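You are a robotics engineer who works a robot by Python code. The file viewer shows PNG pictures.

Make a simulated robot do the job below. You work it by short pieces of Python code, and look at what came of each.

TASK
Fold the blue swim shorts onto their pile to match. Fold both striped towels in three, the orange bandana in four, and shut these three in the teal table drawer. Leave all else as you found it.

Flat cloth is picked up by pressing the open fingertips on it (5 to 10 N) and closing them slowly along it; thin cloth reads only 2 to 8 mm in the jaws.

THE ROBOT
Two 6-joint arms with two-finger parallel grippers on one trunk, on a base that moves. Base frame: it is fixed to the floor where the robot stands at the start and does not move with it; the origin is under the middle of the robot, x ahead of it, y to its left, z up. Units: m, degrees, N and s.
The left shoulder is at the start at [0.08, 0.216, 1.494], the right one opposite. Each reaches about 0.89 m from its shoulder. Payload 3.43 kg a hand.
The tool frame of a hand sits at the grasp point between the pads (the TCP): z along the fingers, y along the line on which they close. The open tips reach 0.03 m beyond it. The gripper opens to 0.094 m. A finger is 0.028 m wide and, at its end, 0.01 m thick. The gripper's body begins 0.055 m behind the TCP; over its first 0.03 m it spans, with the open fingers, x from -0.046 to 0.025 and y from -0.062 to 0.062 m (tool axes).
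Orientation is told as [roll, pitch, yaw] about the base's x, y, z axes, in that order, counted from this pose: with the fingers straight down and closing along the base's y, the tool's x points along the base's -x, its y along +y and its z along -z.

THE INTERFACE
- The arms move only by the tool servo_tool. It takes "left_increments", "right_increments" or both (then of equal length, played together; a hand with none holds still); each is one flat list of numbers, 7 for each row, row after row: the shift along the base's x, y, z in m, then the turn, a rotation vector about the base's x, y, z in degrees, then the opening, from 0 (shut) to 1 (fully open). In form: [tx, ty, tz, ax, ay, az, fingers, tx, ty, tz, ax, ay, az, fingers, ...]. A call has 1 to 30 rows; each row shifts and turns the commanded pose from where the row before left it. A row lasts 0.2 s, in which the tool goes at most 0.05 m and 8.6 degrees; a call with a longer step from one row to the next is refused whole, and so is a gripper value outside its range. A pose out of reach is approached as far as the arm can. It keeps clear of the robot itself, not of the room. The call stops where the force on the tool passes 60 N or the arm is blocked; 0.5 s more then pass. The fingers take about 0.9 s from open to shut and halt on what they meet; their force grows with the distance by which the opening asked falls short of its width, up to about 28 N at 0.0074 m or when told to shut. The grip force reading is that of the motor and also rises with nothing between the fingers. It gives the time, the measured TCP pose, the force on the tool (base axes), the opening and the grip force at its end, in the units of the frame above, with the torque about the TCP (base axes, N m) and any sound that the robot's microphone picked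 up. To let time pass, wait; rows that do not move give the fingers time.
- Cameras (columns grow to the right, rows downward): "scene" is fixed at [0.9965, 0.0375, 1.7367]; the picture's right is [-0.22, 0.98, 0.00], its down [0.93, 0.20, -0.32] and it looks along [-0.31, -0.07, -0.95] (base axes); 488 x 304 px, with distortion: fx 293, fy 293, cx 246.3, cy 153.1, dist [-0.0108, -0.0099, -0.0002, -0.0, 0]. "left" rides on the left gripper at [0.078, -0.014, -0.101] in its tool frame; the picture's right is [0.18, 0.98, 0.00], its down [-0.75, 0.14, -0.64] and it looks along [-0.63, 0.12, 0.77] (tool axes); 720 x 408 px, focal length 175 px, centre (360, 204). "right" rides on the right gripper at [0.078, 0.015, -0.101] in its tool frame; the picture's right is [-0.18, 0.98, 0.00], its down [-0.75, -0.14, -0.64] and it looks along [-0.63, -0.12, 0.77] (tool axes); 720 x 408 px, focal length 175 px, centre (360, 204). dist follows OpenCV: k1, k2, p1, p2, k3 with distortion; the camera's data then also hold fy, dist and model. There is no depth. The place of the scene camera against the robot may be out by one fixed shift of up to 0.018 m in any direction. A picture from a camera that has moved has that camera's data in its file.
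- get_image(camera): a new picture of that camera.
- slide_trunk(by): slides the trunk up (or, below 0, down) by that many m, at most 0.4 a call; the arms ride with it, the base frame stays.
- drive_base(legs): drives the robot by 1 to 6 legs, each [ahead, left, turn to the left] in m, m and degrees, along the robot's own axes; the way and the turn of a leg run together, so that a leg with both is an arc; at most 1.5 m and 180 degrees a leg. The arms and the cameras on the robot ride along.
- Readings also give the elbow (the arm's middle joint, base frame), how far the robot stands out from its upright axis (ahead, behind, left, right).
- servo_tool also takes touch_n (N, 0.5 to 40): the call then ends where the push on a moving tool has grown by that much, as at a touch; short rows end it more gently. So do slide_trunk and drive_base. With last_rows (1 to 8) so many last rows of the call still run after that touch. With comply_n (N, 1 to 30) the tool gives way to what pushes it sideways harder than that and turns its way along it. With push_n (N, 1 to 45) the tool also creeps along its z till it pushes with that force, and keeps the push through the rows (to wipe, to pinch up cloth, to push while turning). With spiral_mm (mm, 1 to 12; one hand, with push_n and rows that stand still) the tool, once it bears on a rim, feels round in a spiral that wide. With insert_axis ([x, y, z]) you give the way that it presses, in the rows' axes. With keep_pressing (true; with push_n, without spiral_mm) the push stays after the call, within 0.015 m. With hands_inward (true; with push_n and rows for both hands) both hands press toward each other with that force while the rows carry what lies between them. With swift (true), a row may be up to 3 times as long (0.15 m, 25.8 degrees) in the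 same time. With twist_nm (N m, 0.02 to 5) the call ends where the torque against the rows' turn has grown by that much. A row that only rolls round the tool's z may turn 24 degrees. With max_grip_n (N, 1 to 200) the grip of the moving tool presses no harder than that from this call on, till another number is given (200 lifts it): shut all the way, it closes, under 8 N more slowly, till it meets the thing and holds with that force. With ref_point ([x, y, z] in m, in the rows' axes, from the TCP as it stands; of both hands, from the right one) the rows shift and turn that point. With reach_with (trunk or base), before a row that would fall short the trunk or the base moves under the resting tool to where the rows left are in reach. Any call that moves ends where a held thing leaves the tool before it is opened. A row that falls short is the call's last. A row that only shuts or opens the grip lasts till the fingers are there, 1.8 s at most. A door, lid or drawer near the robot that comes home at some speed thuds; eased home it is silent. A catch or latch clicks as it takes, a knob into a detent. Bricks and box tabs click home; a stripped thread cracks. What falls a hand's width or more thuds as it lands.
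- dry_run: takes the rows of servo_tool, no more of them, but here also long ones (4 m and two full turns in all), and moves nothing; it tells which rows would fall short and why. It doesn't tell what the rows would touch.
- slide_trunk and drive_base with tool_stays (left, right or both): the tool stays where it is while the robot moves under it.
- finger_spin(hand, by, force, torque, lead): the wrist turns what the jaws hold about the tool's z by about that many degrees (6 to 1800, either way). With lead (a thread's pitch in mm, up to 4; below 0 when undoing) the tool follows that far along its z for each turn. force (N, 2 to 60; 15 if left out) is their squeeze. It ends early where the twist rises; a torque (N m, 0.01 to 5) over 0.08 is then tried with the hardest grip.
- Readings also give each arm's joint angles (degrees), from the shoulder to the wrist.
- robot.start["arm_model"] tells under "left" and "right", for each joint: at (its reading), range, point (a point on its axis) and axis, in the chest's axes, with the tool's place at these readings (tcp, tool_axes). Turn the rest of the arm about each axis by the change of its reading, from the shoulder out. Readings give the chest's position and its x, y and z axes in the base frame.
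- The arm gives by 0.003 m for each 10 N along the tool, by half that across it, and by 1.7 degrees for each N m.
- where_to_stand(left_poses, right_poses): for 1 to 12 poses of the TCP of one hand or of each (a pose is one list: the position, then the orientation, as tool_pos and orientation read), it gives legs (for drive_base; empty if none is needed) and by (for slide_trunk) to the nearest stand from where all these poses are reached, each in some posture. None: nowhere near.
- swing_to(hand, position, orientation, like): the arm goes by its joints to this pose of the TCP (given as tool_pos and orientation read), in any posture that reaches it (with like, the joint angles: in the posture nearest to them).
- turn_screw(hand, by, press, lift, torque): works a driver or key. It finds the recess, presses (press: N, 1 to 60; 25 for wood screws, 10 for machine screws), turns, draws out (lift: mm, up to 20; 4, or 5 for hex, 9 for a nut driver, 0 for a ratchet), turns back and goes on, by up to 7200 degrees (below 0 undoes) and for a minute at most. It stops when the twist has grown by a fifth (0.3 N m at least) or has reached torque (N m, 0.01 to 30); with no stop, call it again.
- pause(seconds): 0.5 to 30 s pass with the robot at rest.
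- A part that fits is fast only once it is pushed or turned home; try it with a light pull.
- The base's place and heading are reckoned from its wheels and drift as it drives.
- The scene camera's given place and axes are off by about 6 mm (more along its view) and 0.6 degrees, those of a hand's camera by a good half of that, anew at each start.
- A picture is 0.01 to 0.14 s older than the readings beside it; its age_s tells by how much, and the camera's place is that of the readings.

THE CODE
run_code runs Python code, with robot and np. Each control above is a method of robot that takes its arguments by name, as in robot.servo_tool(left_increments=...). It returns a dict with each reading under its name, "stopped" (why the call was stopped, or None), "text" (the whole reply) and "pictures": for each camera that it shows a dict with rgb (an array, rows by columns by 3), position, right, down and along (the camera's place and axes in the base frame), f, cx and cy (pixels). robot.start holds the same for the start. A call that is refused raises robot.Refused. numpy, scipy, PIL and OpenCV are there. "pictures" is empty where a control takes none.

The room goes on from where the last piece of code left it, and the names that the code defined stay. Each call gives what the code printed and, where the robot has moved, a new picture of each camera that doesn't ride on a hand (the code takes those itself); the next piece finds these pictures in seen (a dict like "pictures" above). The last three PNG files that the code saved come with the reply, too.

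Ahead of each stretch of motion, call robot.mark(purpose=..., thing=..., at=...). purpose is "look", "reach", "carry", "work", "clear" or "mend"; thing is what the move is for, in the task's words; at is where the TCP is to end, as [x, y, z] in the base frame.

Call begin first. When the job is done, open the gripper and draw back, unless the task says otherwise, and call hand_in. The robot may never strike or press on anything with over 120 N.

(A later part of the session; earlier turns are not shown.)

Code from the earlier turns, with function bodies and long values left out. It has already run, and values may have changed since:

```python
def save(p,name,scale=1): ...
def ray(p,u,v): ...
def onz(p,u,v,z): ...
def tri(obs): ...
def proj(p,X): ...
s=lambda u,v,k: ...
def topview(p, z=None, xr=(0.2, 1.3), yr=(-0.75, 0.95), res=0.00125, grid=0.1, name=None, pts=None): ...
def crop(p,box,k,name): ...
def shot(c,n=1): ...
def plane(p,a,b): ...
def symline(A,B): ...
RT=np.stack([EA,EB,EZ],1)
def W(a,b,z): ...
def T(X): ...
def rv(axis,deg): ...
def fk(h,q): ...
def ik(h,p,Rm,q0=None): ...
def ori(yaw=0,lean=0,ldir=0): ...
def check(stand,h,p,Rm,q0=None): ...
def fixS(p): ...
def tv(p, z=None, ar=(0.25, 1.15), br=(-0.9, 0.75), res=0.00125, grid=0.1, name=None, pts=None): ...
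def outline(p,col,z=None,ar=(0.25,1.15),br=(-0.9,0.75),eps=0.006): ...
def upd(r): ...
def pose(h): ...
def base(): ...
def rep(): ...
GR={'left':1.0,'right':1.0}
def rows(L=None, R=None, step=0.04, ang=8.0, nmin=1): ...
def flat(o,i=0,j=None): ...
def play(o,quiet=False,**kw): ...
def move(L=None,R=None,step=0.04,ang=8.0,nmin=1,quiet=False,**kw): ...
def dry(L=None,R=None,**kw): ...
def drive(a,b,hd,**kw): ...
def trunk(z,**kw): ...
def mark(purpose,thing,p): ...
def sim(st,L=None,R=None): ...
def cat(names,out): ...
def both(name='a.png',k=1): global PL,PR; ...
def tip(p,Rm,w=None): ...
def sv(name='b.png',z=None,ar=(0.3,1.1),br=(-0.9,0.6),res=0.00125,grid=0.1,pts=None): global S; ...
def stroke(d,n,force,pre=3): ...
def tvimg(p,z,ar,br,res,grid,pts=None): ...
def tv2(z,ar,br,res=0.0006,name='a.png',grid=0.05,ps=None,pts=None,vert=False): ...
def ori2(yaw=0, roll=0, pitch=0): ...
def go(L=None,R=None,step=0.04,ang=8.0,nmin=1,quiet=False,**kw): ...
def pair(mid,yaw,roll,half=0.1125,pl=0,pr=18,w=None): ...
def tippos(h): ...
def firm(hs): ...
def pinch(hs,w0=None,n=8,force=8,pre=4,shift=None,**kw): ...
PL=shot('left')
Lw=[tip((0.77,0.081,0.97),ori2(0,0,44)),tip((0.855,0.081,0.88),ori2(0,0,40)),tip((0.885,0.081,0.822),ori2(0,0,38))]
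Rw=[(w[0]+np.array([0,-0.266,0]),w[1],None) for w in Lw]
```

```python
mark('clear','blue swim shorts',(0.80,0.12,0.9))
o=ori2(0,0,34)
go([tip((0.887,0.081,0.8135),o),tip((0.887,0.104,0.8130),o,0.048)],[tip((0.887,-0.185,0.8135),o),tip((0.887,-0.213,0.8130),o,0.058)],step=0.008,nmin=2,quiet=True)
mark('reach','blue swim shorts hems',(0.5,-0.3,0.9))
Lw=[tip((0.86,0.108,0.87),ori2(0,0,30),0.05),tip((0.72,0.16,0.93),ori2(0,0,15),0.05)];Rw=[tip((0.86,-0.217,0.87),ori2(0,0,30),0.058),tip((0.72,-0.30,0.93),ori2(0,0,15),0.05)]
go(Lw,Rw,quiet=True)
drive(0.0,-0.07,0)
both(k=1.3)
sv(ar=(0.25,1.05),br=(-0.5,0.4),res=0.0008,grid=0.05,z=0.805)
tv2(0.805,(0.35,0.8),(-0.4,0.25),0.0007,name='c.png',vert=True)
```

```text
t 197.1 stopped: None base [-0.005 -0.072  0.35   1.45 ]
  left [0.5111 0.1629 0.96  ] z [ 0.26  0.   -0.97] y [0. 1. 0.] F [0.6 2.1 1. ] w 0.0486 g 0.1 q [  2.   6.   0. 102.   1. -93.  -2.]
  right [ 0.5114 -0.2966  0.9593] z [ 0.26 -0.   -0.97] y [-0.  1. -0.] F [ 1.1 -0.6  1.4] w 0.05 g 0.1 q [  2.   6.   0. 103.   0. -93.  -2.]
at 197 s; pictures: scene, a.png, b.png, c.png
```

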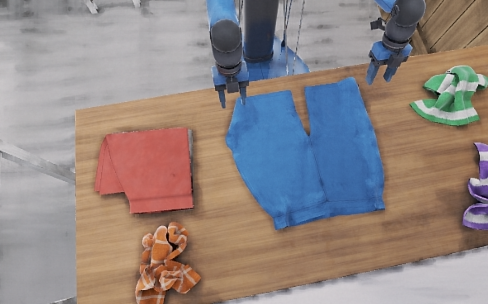

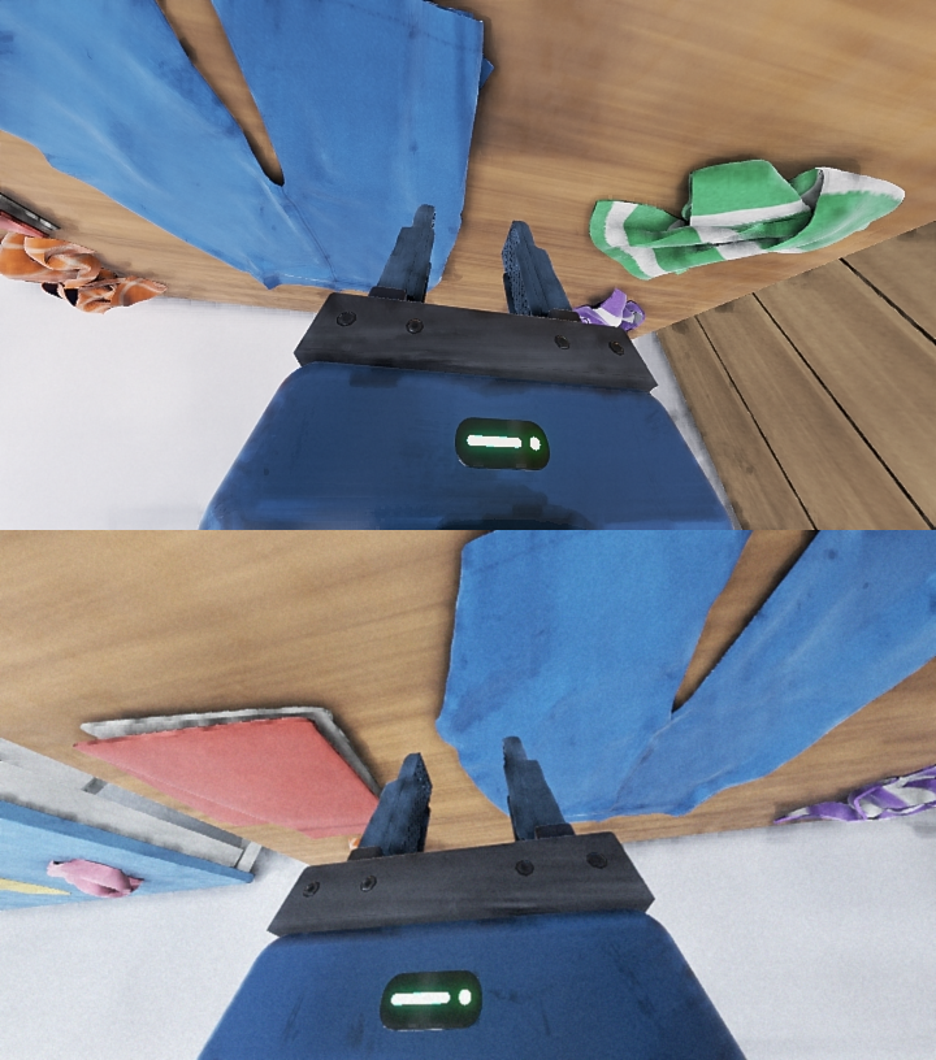

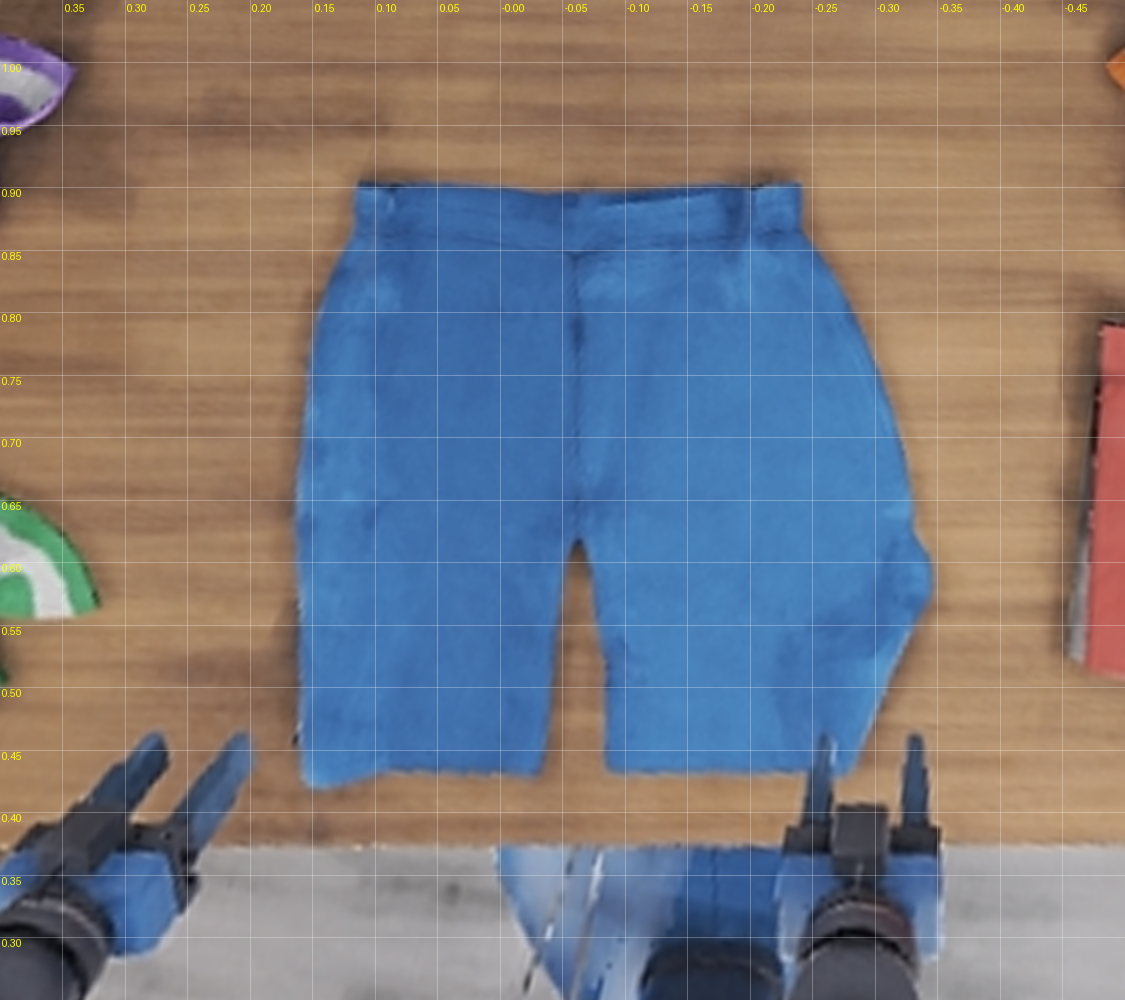

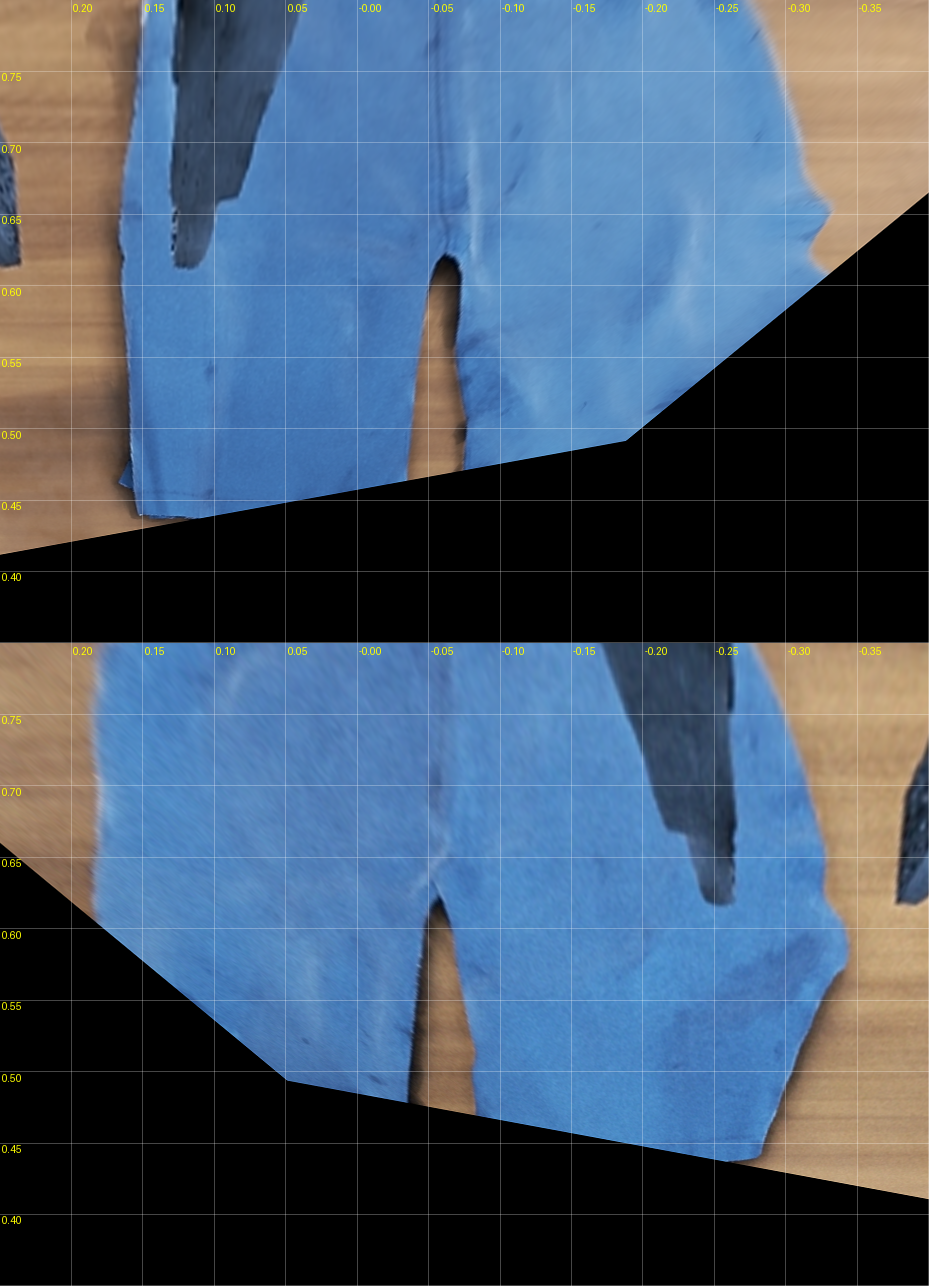

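```python
mark('mend','blue swim shorts hem corners',(0.468,-0.285,0.836))
oL=ori2(0,0,0);oR=ori2(-22,8,0)
go([tip((0.48,0.198,0.85),oL,0.0),tip((0.479,0.197,0.8085),oL,0.0)],[tip((0.47,-0.286,0.85),oR,0.034),tip((0.468,-0.286,0.814),oR,0.034)],step=0.025,quiet=True)
go([tip((0.479,0.150,0.8085),oL,0.0)],step=0.01,quiet=True)
pinch(['right'],n=6,pre=5,force=7,shift={'right':(0.002,0.004,0)})
both(k=1.3)
```

```text
t 208.4 stopped: None base [-0.005 -0.072  0.35   1.45 ]
  left [0.4783 0.1508 0.8388] z [-0.   -0.01 -1.  ] y [-0.    1.   -0.01] F [ 0.2  2.4 -0.5] w 0.0 g 19.7 q [  0.   8.   0.  78.   0. -87.  -0.]
  right [ 0.4705 -0.2846  0.8329] z [ 0.06  0.13 -0.99] y [0.37 0.92 0.14] F [-0.4 -0.9  5.4] w 0.004 g 3.6 q [  4.   5.   0.  81.   8. -84.  17.]
  > right joints allow a turn about the tool's z of: [150.0, -190.0]
re-ordered ['right']
t 215.2 stopped: None base [-0.005 -0.072  0.35   1.45 ]
  left [0.4786 0.1506 0.8387] z [-0.   -0.01 -1.  ] y [-0.    1.   -0.01] F [ 0.3  2.5 -0.5] w 0.0 g 20.3 q [  0.   8.   0.  79.   0. -87.  -0.]
  right [ 0.4707 -0.2847  0.8336] z [ 0.05  0.13 -0.99] y [0.37 0.92 0.14] F [-0.5  0.2  0.7] w 0.0036 g 3.1 q [  4.   5.   0.  81.   8. -84.  17.]
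  > right joints allow a turn about the tool's z of: [150.0, -190.0]
at 215 s; pictures: scene, a.png
```

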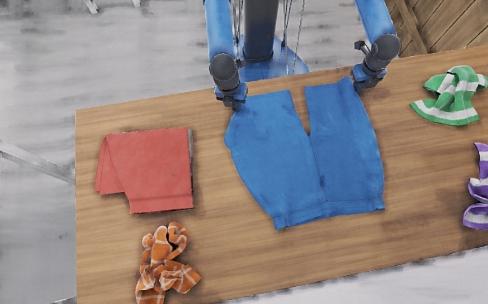

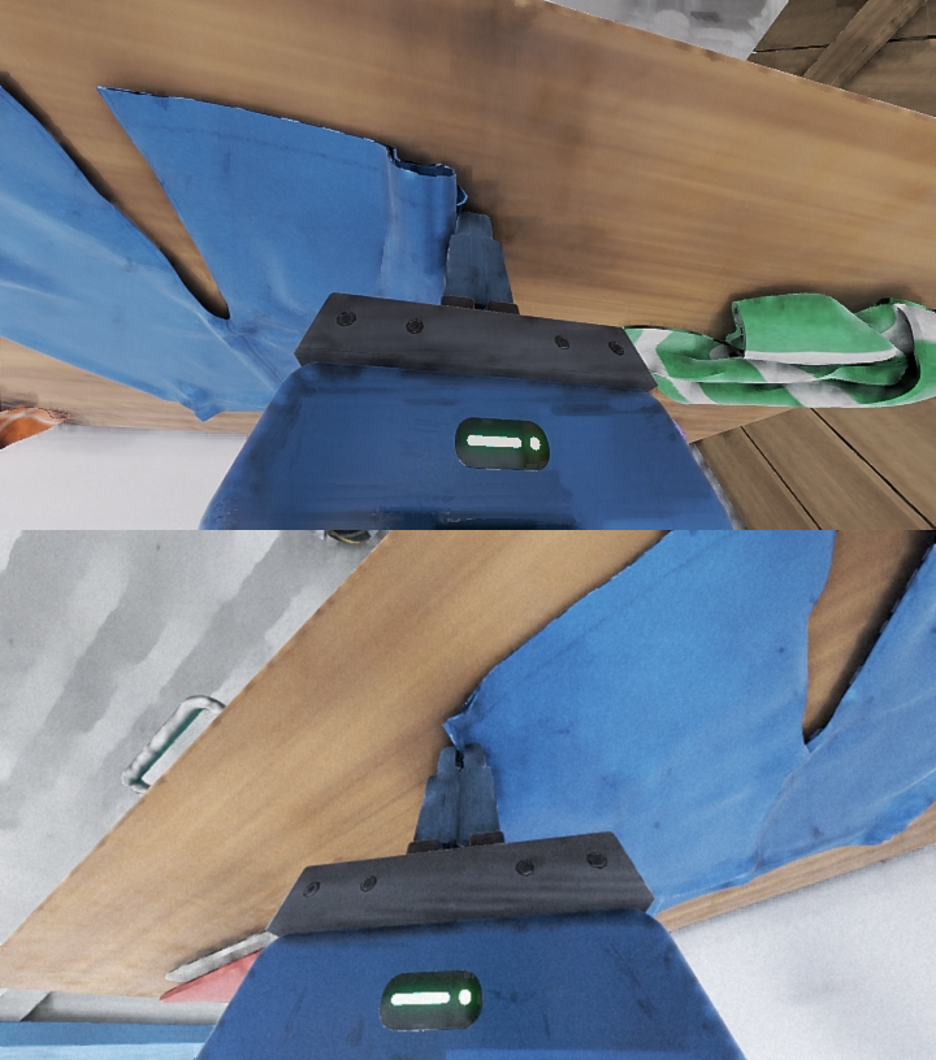

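```python
def pinch(hs,w0=None,n=8,force=8,pre=4,shift=None,**kw):
    o={}
    for h in hs:
        g=GR[h]; d=RT@np.array((shift or {}).get(h,(0,0,0)),float)/n
        o[h]=[[0,0,0,0,0,0,g]]*pre+[list(d)+[0,0,0,g*(1-(k+1)/n)] for k in range(n)]+[[0,0,0,0,0,0,0]]*2
    return play(o,push_n=force,**kw)
oR=ori2(-22,0,0)
go(R=[tip((0.474,-0.277,0.85),oR),tip((0.482,-0.262,0.895),oR)],step=0.02)
PR=shot('right');save(PR,'a.png',1.5)
S=fixS(shot('scene',2))
tv2(0.805,(0.38,0.62),(0.0,0.25),0.0004,name='c.png',ps=[PL,S])
```

```text
t 216.9 stopped: None base [-0.005 -0.072  0.35   1.45 ]
  left [0.4788 0.1507 0.8386] z [-0.   -0.01 -1.  ] y [-0.    1.   -0.01] F [ 0.1  2.2 -0.4] w 0.0 g 19.9 q [  0.   8.   0.  79.   0. -87.  -0.]
  right [ 0.4815 -0.2612  0.9217] z [-0.  0. -1.] y [0.37 0.93 0.  ] F [ 0.1 -1.7 -1.3] w 0.0025 g 27.9 q [  -3.    8.    0.   94.    0. -102.   25.]
  > right joints allow a turn about the tool's z of: [140.0, -190.0]
at 217 s; pictures: scene, a.png, c.png
```

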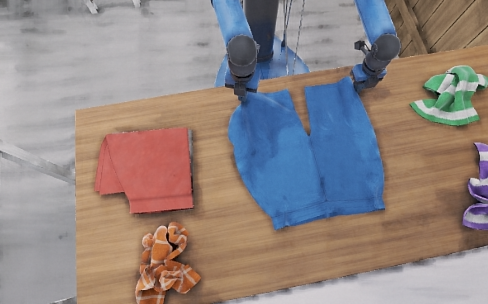

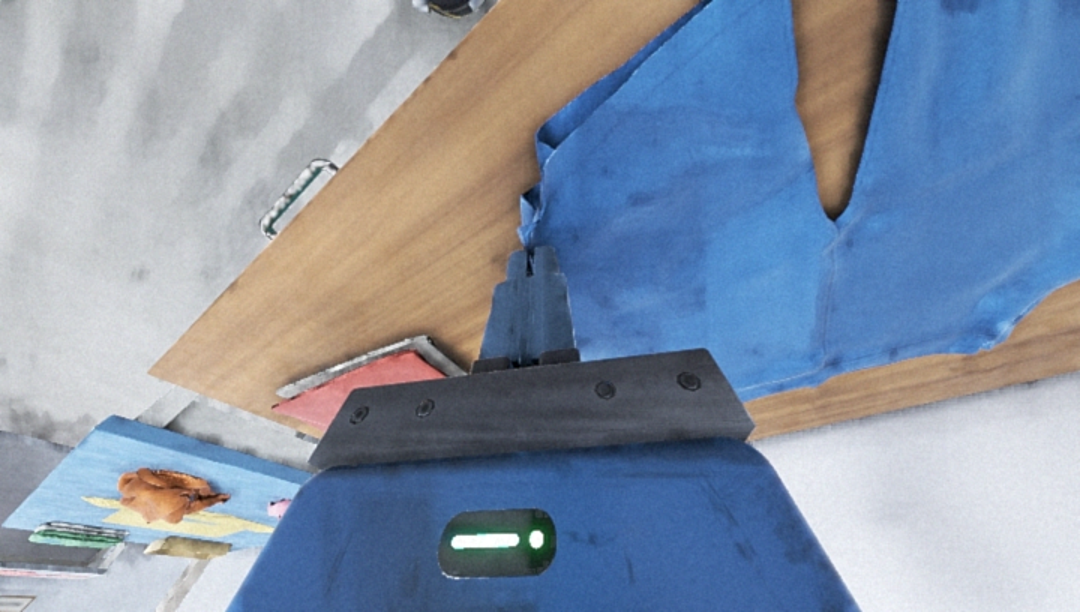

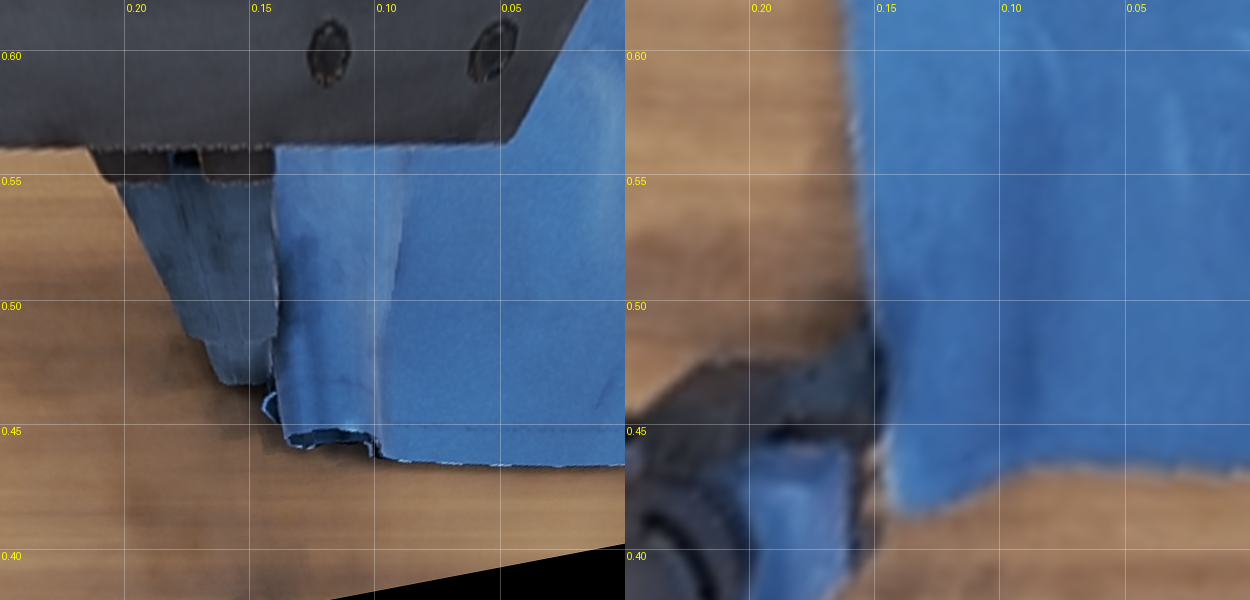

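```python
oL=ori2(0,0,0)
go([tip((0.474,0.152,0.818),oL,0.0),tip((0.472,0.136,0.818),oL,0.0),tip((0.472,0.118,0.818),oL,0.0)],[tip((0.490,-0.24,0.885),oR),tip((0.50,-0.215,0.85),oR),tip((0.506,-0.20,0.825),oR)],step=0.012)
both(k=1.3)
S=fixS(shot('scene',2))
tv2(0.805,(0.38,0.66),(-0.38,0.25),0.0006,name='c.png',ps=[PL,PR,S],vert=True)
```

```text
t 219.3 stopped: None base [-0.005 -0.072  0.35   1.45 ]
  left [0.4716 0.1174 0.8477] z [ 0.  0. -1.] y [0. 1. 0.] F [-0.7  0.2  0.4] w 0.0 g 19.8 q [ -4.   7.   0.  82.  -0. -89.   4.]
  right [ 0.5052 -0.2005  0.855 ] z [ 0. -0. -1.] y [0.37 0.93 0.  ] F [ 0.6 -0.8  2.1] w 0.0025 g 28.8 q [-11.  14.   0.  75.  -0. -88.  33.]
  > left joints allow a turn about the tool's z of: [170.0, -160.0]
  > right joints allow a turn about the tool's z of: [130.0, -200.0]
at 219 s; pictures: scene, a.png, c.png
```

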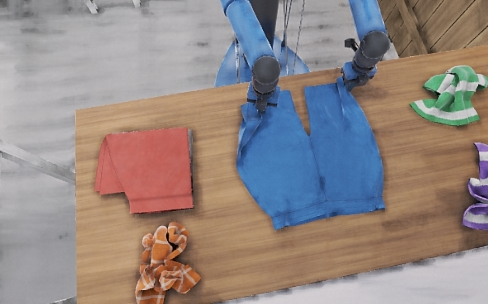

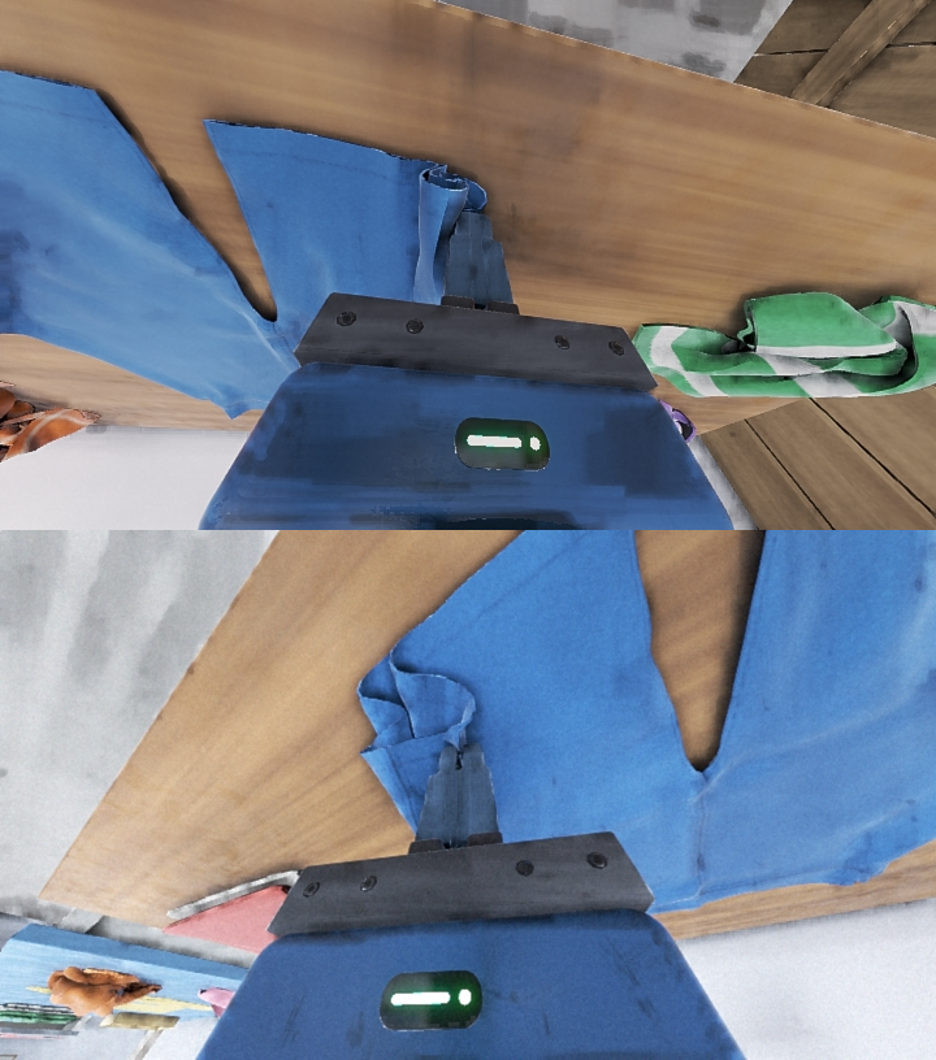

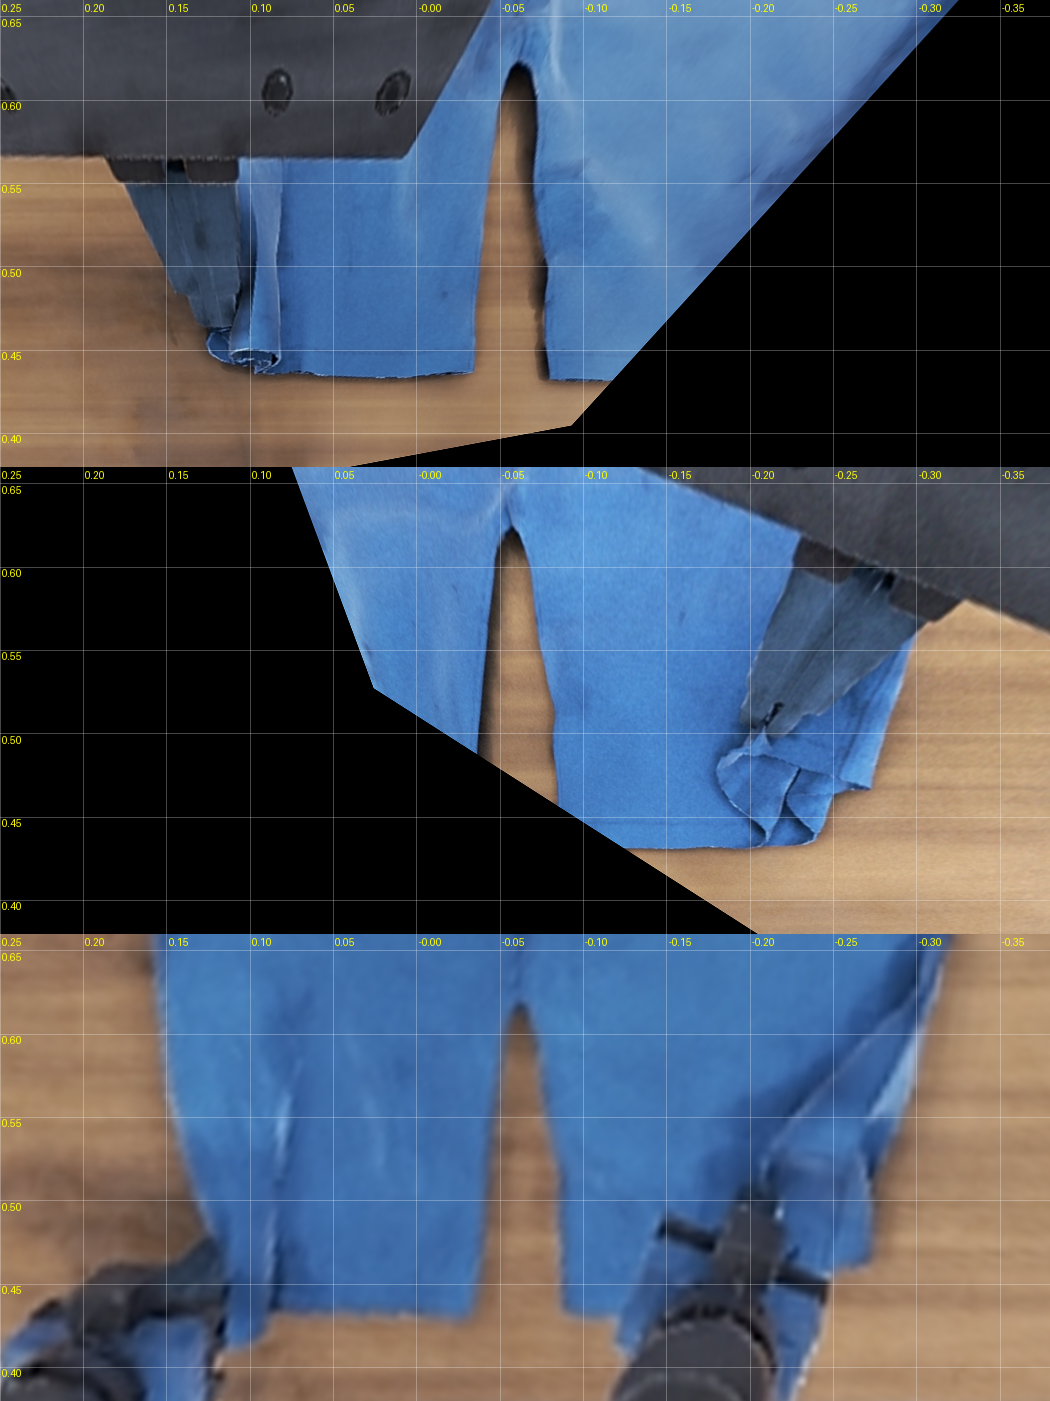

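```python
oR=ori2(-15,0,0)
go(R=[tip((0.506,-0.20,0.826),ori2(-22,0,0),0.018),tip((0.50,-0.215,0.862),oR,0.018),tip((0.481,-0.272,0.845),oR,0.0),tip((0.481,-0.272,0.810),oR,0.0)],L=[None,None,None,tip((0.472,0.119,0.810),ori2(0,0,0),0.0)],step=0.02,nmin=2,quiet=True)
stroke({'left':(-0.008,0.05,0),'right':(-0.012,-0.04,0)},5,6,pre=4)
both(k=1.3)
S=fixS(shot('scene',2))
tv2(0.805,(0.38,0.66),(-0.40,0.28),0.0006,name='c.png',ps=[PL,PR,S],vert=True)
```

```text
t 224.1 stopped: None base [-0.005 -0.072  0.35   1.45 ]
  left [0.4641 0.1686 0.8331] z [ 0.  0. -1.] y [0. 1. 0.] F [ 0.7 -0.4  1. ] w 0.0 g 19.6 q [  3.   6.   0.  80.  -0. -87.  -3.]
  right [ 0.4689 -0.3118  0.8318] z [-0. -0. -1.] y [ 0.26  0.96 -0.  ] F [0.4 1.4 1.7] w 0.0 g 21.9 q [  4.   7.   0.  79.  -0. -86.  11.]
  > left joints allow a turn about the tool's z of: [160.0, -170.0]
  > right joints allow a turn about the tool's z of: [160.0, -180.0]
at 224 s; pictures: scene, a.png, c.png
```

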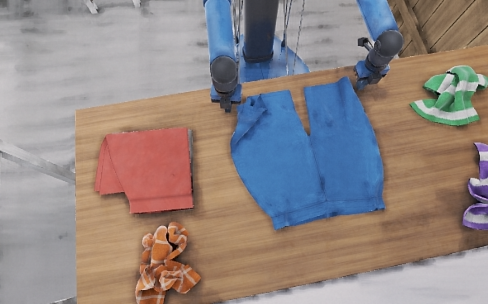

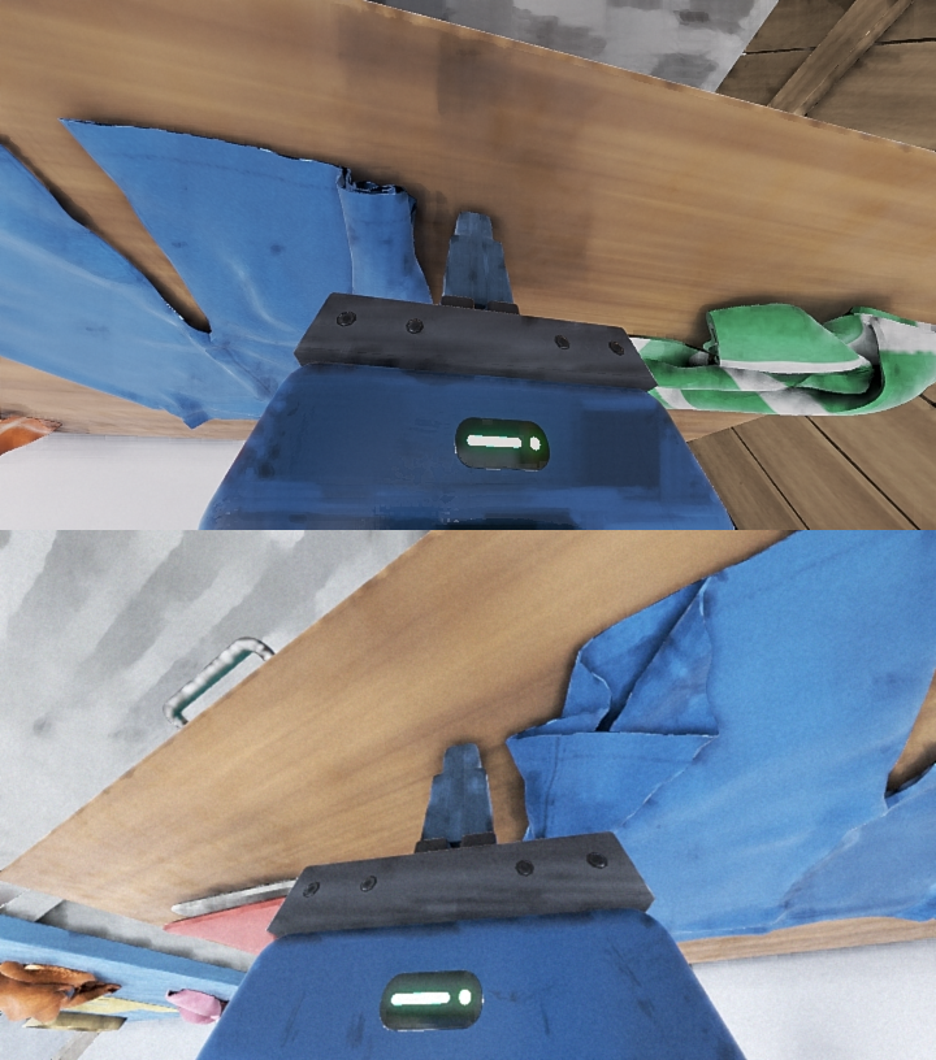

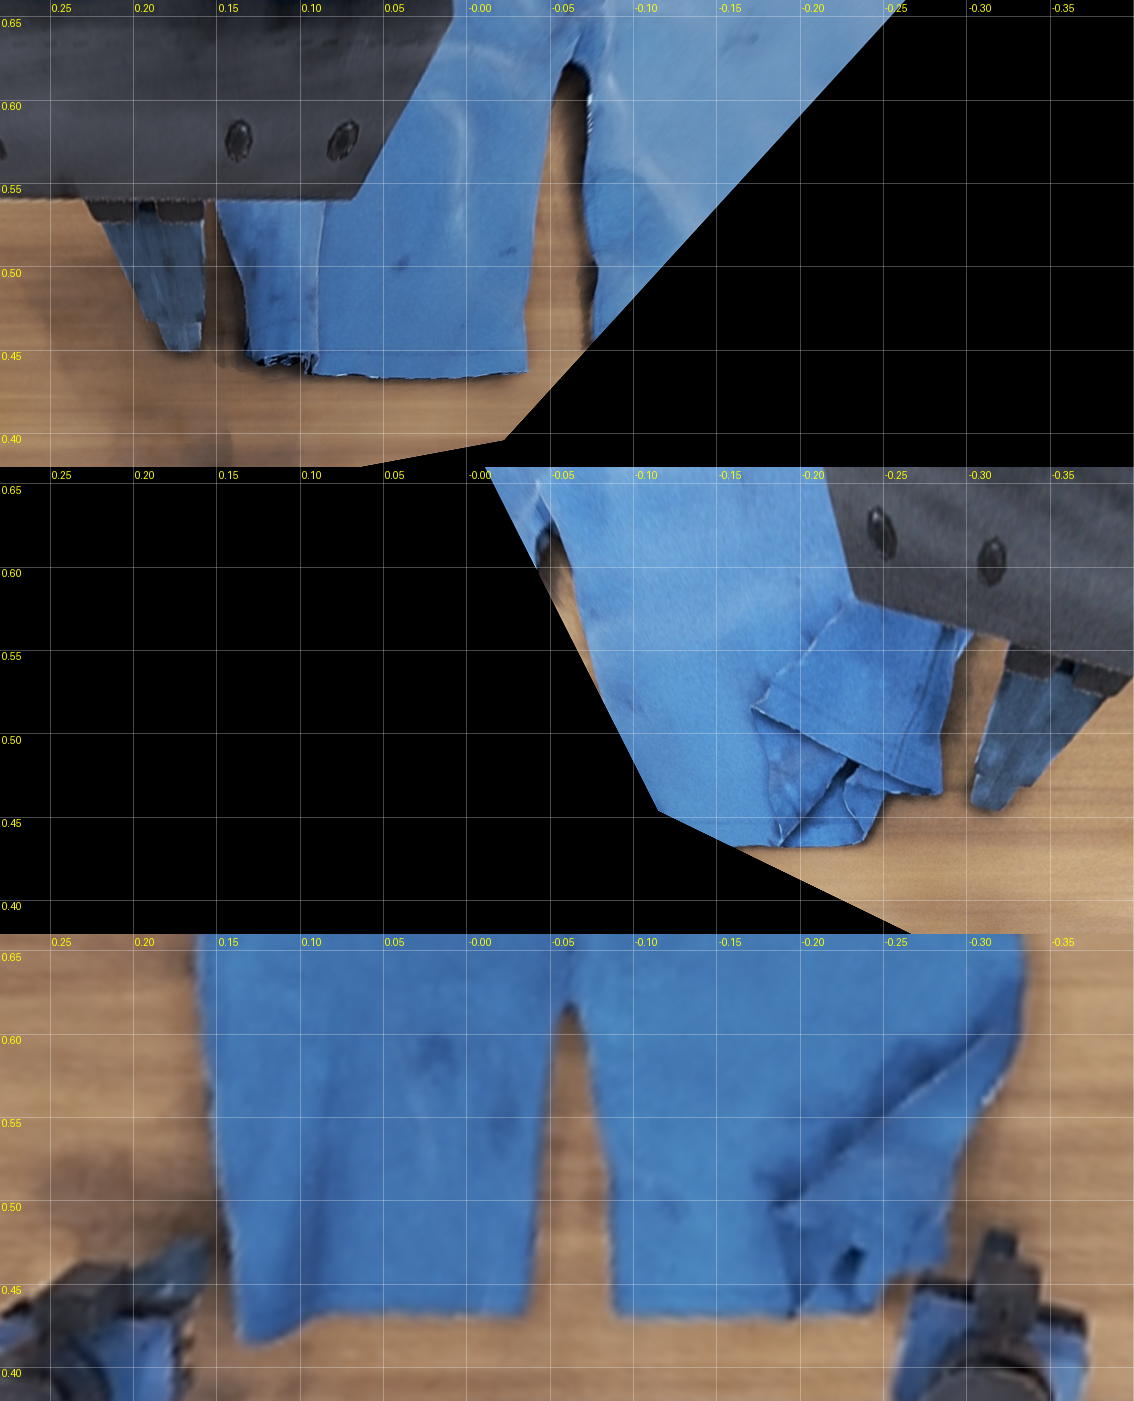

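```python
oL=ori2(0,0,0);oR=ori2(-15,0,0)
go([tip((0.466,0.165,0.835),oL,0.03),tip((0.468,0.113,0.845),oL,0.06),tip((0.468,0.113,0.814),oL,0.06)],[tip((0.473,-0.305,0.822),oR,0.0),tip((0.481,-0.274,0.822),oR,0.0),tip((0.481,-0.274,0.8025),oR,0.0)],step=0.015,nmin=2)
```

```text
t 226.4 stopped: None base [-0.005 -0.072  0.35   1.45 ]
  left [0.4681 0.1133 0.8442] z [-0. -0. -1.] y [ 0.  1. -0.] F [-0.9 -0.8  1.4] w 0.0605 g 0.0 q [ -5.   7.   0.  82.   0. -89.   5.]
  right [ 0.4814 -0.2742  0.8332] z [ 0.  0. -1.] y [0.26 0.97 0.  ] F [-0.8 -0.   3.1] w 0.0 g 22.4 q [ -1.   9.   0.  77.   0. -86.  16.]
  > left joints allow a turn about the tool's z of: [170.0, -160.0]
  > right joints allow a turn about the tool's z of: [150.0, -180.0]
at 226 s; pictures: scene
```

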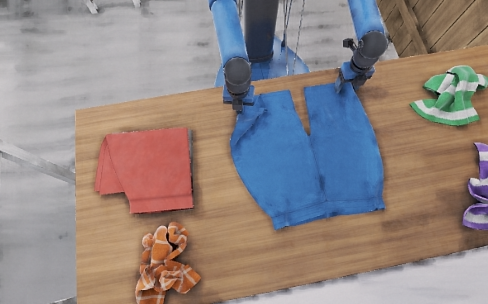

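```python
go([tip((0.468,0.113,0.814),oL,0.045),tip((0.468,0.113,0.814),oL,0.0),tip((0.468,0.113,0.814),oL,0.0)],[tip((0.481,-0.274,0.8016),oR,0.0),tip((0.468,-0.318,0.8016),oR,0.0),tip((0.454,-0.364,0.8016),oR,0.0)],step=0.012,nmin=3)
go([tip((0.470,0.108,0.86),oL),tip((0.474,0.095,0.91),oL)],step=0.02)
both(k=1.3)
S=fixS(shot('scene',2))
tv2(0.805,(0.38,0.66),(-0.40,0.28),0.0006,name='c.png',ps=[PL,PR,S],vert=True)
```

```text
t 229.2 stopped: None base [-0.005 -0.072  0.35   1.45 ]
  left [0.4679 0.1134 0.8442] z [ 0.   -0.01 -1.  ] y [ 0.    1.   -0.01] F [-0.4 -0.6  1.3] w 0.0112 g 28.2 q [ -5.   7.   0.  82.   0. -88.   5.]
  right [ 0.4539 -0.3633  0.8325] z [-0. -0. -1.] y [ 0.25  0.97 -0.  ] F [2.7 3.6 4. ] w 0.0 g 22.0 q [ 12.   6.   0.  81.   0. -87.   3.]
  > left joints allow a turn about the tool's z of: [170.0, -160.0]
  > right joints allow a turn about the tool's z of: [170.0, -170.0]
t 230.8 stopped: None base [-0.005 -0.072  0.35   1.45 ]
  left [0.4738 0.0943 0.9403] z [-0.    0.01 -1.  ] y [-0.    1.    0.01] F [-0.6  0.3 -0.3] w 0.0108 g 28.1 q [  -8.    8.    0.   97.   -0. -106.    8.]
  right [ 0.4539 -0.3635  0.8324] z [-0. -0. -1.] y [ 0.25  0.97 -0.  ] F [2.4 3.3 4.4] w 0.0 g 22.1 q [ 12.   6.   0.  81.  -0. -87.   3.]
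  > left joints allow a turn about the tool's z of: [180.0, -160.0]
at 231 s; pictures: scene, a.png, c.png
```

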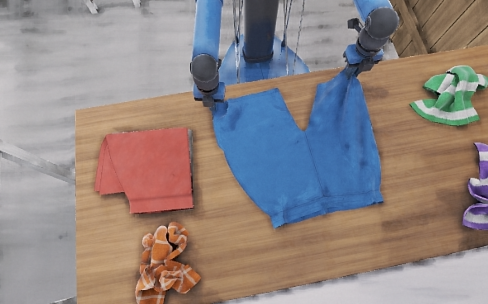

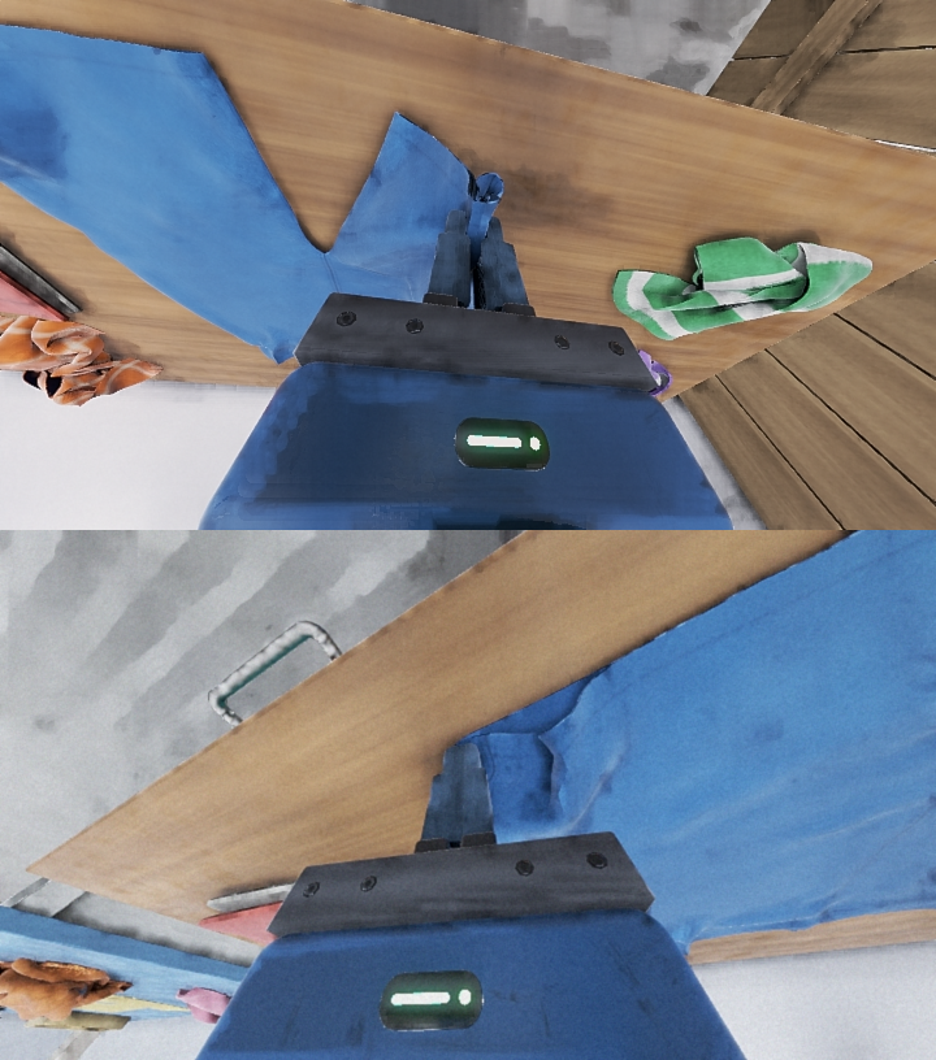

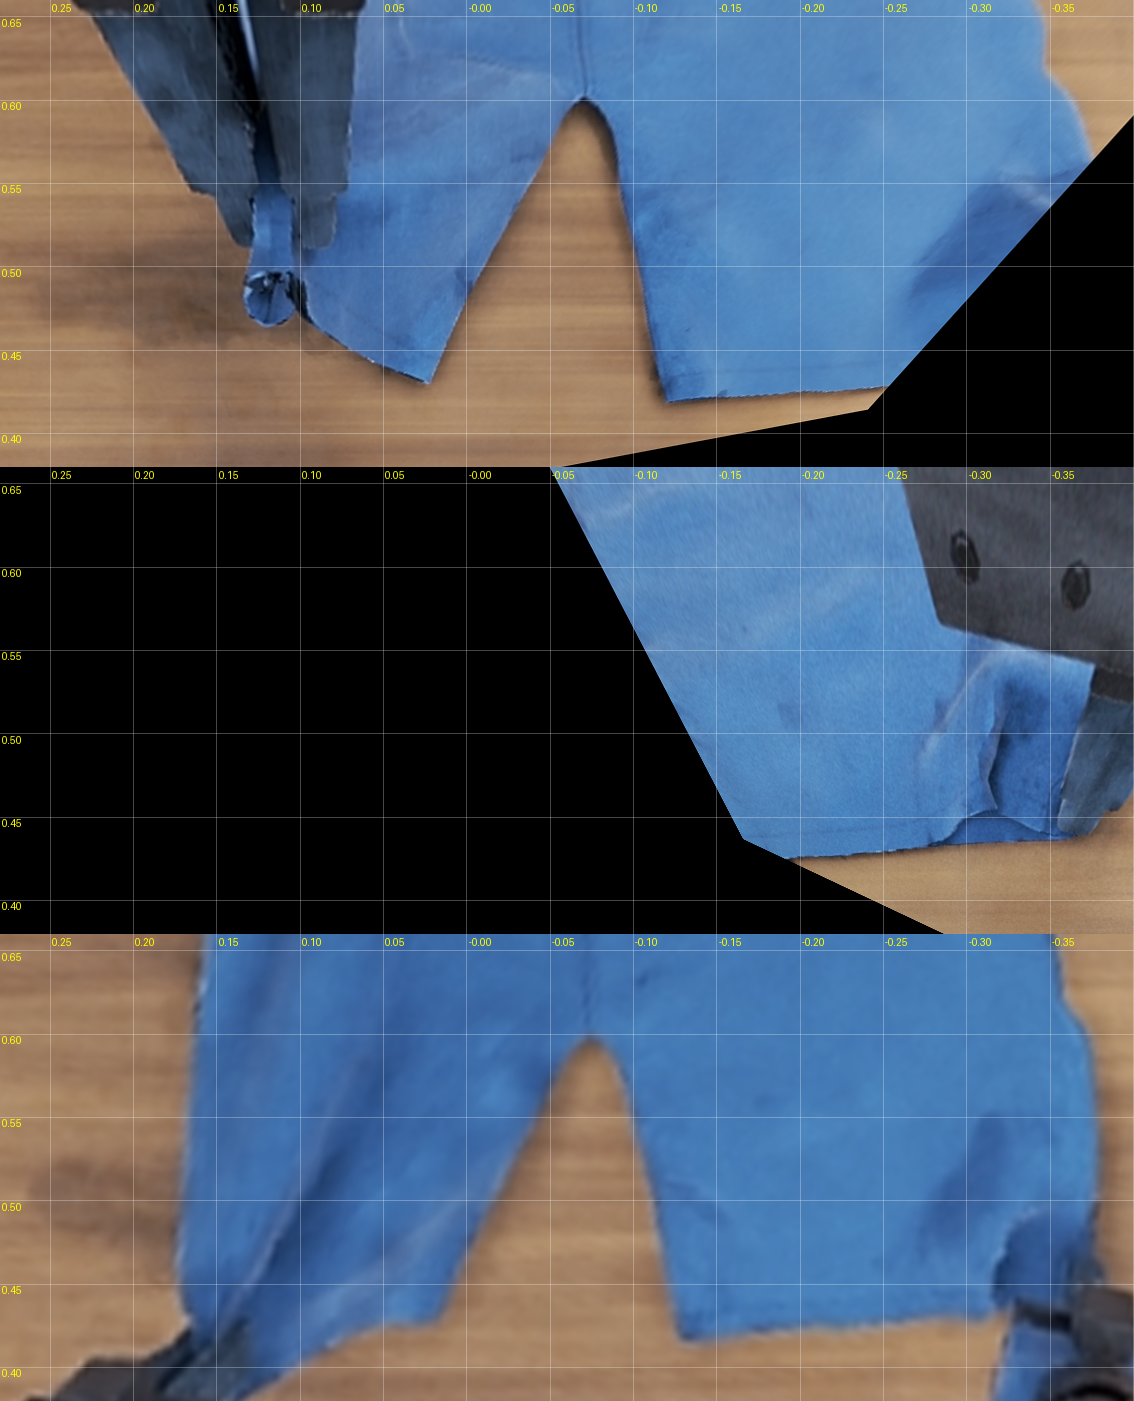

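```python
go([tip((0.468,0.125,0.86),ori2(0,-8,0)),tip((0.462,0.135,0.818),ori2(0,-20,0)),tip((0.462,0.145,0.82),ori2(0,-20,0),0.04),tip((0.462,0.13,0.865),ori2(0,-5,0),0.036),tip((0.455,0.065,0.865),oL,0.036)],step=0.02,nmin=2)
PL=shot('left');save(PL,'a.png',1.5)
S=fixS(shot('scene',2))
tv2(0.805,(0.36,0.70),(-0.08,0.28),0.0005,name='c.png',ps=[PL,S])
```

```text
t 234.7 stopped: None base [-0.005 -0.072  0.35   1.45 ]
  left [0.4554 0.0655 0.8947] z [ 0.01 -0.   -1.  ] y [-0.  1. -0.] F [1.  0.8 0.3] w 0.0378 g 0.0 q [-12.   5.   0.  93.   0. -98.  12.]
  right [ 0.4538 -0.3637  0.8325] z [-0. -0. -1.] y [ 0.25  0.97 -0.  ] F [2.4 3.2 4.2] w 0.0 g 22.0 q [ 12.   6.   0.  81.  -0. -87.   3.]
  > left joints allow a turn about the tool's z of: [180.0, -160.0]
at 235 s; pictures: scene, a.png, c.png
```

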